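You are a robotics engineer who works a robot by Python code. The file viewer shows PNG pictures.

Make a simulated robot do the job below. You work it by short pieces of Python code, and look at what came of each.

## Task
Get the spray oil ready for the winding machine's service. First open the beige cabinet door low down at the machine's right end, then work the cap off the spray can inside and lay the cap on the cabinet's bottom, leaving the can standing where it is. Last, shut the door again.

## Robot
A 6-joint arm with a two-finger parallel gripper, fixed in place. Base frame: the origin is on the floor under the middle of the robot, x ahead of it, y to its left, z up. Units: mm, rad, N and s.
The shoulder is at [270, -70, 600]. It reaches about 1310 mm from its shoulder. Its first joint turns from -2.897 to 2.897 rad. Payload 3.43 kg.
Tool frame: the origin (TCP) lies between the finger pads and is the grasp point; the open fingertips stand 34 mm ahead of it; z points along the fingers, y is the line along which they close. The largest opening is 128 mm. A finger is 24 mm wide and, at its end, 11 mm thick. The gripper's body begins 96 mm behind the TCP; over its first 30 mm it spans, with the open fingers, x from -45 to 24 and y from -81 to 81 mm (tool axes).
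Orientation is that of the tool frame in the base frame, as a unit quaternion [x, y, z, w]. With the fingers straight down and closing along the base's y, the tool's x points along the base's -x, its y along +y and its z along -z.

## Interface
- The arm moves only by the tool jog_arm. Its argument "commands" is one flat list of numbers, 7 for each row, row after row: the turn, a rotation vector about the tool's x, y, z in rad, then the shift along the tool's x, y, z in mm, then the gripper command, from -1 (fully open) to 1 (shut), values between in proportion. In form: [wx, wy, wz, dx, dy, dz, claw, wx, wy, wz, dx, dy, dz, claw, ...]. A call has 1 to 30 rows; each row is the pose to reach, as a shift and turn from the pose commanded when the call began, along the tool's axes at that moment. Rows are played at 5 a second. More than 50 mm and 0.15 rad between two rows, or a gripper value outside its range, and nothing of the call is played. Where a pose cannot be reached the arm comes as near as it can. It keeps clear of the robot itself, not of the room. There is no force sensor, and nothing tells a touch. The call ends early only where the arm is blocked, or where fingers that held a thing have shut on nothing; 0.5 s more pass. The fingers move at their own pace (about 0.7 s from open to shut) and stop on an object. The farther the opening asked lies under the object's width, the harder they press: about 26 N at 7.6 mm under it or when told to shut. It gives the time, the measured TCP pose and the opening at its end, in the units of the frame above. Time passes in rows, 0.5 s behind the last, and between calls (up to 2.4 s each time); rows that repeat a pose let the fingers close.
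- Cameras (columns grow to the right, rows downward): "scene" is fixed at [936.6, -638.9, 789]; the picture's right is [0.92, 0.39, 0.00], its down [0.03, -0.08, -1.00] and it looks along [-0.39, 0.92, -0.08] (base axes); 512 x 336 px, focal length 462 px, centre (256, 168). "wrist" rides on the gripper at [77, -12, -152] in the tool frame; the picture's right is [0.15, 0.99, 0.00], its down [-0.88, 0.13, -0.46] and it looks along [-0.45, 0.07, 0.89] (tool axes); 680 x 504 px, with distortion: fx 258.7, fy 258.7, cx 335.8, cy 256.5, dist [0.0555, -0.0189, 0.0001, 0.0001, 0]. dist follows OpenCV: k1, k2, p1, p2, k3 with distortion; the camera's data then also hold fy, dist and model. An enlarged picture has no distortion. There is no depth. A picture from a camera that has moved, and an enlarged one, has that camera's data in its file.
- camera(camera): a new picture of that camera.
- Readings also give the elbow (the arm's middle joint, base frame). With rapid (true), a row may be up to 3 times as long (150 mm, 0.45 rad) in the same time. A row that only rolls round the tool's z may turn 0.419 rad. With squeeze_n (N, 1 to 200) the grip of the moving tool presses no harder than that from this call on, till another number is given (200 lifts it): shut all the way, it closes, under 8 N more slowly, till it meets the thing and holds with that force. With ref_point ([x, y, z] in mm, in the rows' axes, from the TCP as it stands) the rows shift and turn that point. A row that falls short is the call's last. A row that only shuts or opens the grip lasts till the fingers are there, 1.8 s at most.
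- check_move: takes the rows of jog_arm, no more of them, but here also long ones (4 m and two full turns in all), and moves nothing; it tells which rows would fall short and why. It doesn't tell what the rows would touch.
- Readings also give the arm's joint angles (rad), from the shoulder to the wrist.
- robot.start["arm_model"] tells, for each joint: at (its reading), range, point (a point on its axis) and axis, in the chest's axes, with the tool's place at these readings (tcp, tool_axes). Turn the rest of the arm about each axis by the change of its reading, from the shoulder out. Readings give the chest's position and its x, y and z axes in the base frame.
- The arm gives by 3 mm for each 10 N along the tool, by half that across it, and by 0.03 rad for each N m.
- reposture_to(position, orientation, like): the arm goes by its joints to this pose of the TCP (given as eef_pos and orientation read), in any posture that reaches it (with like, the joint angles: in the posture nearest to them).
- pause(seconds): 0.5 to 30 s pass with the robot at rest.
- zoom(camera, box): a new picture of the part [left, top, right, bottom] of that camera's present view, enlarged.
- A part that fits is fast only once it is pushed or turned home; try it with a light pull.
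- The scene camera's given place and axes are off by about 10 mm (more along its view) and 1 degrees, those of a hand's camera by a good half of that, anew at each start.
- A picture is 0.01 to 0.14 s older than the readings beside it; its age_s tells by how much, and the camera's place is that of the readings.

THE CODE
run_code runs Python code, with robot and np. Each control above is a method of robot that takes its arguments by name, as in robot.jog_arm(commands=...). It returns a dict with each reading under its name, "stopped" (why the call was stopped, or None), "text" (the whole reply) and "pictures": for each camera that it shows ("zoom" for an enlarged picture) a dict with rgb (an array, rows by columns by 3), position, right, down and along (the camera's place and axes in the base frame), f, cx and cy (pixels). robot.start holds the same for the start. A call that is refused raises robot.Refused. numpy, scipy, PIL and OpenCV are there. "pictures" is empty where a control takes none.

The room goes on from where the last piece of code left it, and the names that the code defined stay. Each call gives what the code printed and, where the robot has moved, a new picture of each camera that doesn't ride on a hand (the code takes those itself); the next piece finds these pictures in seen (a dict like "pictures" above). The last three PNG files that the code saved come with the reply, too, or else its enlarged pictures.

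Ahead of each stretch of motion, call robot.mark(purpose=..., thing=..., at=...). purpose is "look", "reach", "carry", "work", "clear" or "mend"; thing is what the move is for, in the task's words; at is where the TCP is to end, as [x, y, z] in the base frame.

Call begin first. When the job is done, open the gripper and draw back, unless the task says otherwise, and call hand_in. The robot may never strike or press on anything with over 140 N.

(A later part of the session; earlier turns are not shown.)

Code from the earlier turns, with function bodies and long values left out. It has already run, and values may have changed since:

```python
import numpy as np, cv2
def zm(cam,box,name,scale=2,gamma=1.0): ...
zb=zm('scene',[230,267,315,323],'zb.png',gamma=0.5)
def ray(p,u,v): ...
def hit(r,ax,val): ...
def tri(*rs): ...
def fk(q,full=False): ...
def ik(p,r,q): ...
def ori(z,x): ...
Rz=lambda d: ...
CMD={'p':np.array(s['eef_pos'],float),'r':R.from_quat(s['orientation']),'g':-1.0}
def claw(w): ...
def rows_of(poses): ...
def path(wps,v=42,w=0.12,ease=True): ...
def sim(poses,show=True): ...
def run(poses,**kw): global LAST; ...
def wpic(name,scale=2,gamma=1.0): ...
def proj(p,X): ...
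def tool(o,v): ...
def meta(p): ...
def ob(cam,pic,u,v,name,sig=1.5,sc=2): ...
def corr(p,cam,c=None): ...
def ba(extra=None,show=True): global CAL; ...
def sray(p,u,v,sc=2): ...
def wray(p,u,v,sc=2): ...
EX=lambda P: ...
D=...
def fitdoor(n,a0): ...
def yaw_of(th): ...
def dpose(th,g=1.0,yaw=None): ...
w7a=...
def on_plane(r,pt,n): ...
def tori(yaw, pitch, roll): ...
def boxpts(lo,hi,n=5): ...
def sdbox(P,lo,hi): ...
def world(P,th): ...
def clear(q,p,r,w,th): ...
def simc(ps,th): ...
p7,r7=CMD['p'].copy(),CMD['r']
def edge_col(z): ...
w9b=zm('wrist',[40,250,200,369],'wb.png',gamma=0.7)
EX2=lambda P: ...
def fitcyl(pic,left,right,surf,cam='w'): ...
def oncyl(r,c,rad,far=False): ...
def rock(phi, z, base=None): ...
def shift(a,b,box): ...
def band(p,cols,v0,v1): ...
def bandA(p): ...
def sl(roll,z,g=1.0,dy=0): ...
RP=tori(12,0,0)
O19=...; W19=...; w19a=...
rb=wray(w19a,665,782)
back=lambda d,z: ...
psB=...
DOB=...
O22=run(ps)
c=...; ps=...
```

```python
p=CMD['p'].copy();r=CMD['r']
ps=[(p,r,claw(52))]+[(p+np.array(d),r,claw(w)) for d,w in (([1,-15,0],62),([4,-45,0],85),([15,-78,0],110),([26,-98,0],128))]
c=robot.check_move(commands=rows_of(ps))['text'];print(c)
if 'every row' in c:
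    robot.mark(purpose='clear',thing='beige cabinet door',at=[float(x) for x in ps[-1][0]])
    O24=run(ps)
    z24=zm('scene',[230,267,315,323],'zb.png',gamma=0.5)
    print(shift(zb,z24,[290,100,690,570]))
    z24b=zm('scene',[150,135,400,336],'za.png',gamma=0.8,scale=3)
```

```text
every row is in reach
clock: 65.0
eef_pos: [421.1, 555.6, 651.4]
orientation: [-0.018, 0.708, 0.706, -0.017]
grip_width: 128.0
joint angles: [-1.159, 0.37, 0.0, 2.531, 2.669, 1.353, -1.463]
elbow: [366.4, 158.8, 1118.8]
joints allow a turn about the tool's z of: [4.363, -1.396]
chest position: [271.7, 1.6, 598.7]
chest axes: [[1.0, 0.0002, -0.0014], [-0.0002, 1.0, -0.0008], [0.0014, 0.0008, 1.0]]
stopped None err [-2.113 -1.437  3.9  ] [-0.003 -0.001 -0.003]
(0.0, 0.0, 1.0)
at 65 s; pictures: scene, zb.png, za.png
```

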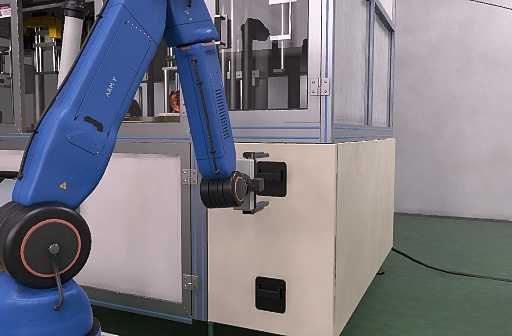

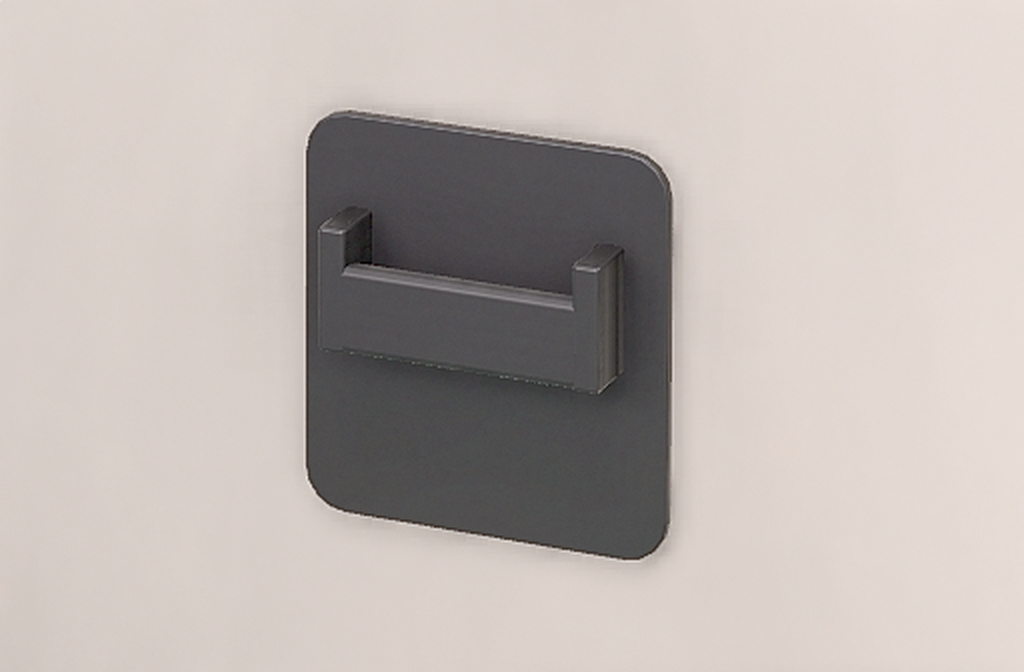

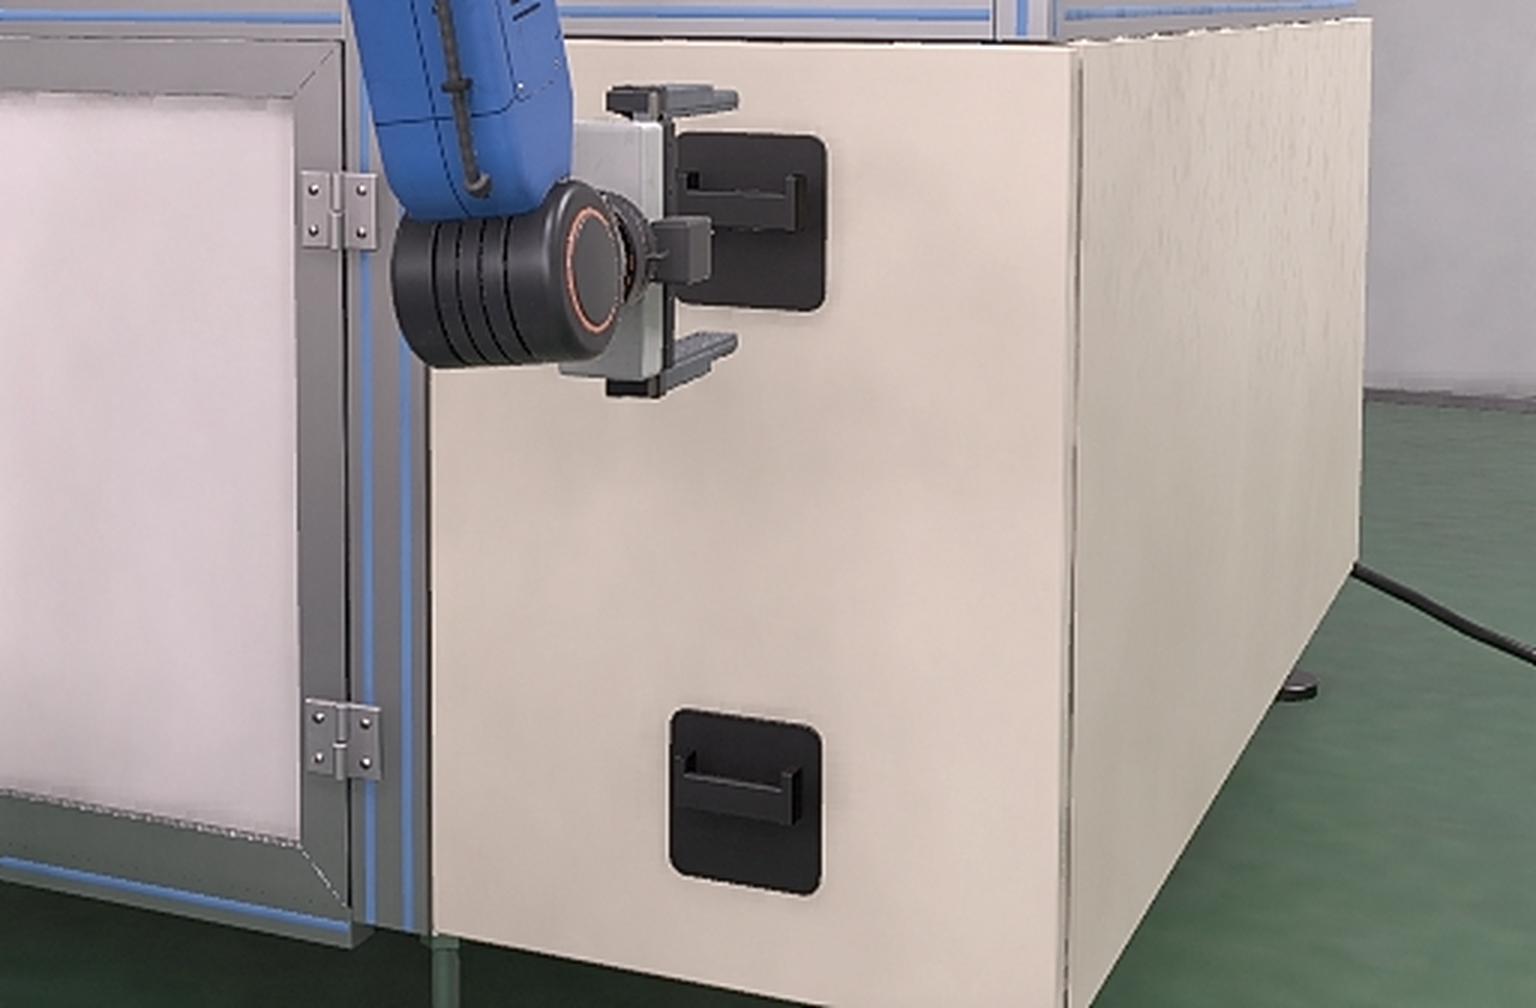

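Request:
hand_in()

```text
Handed in.
```

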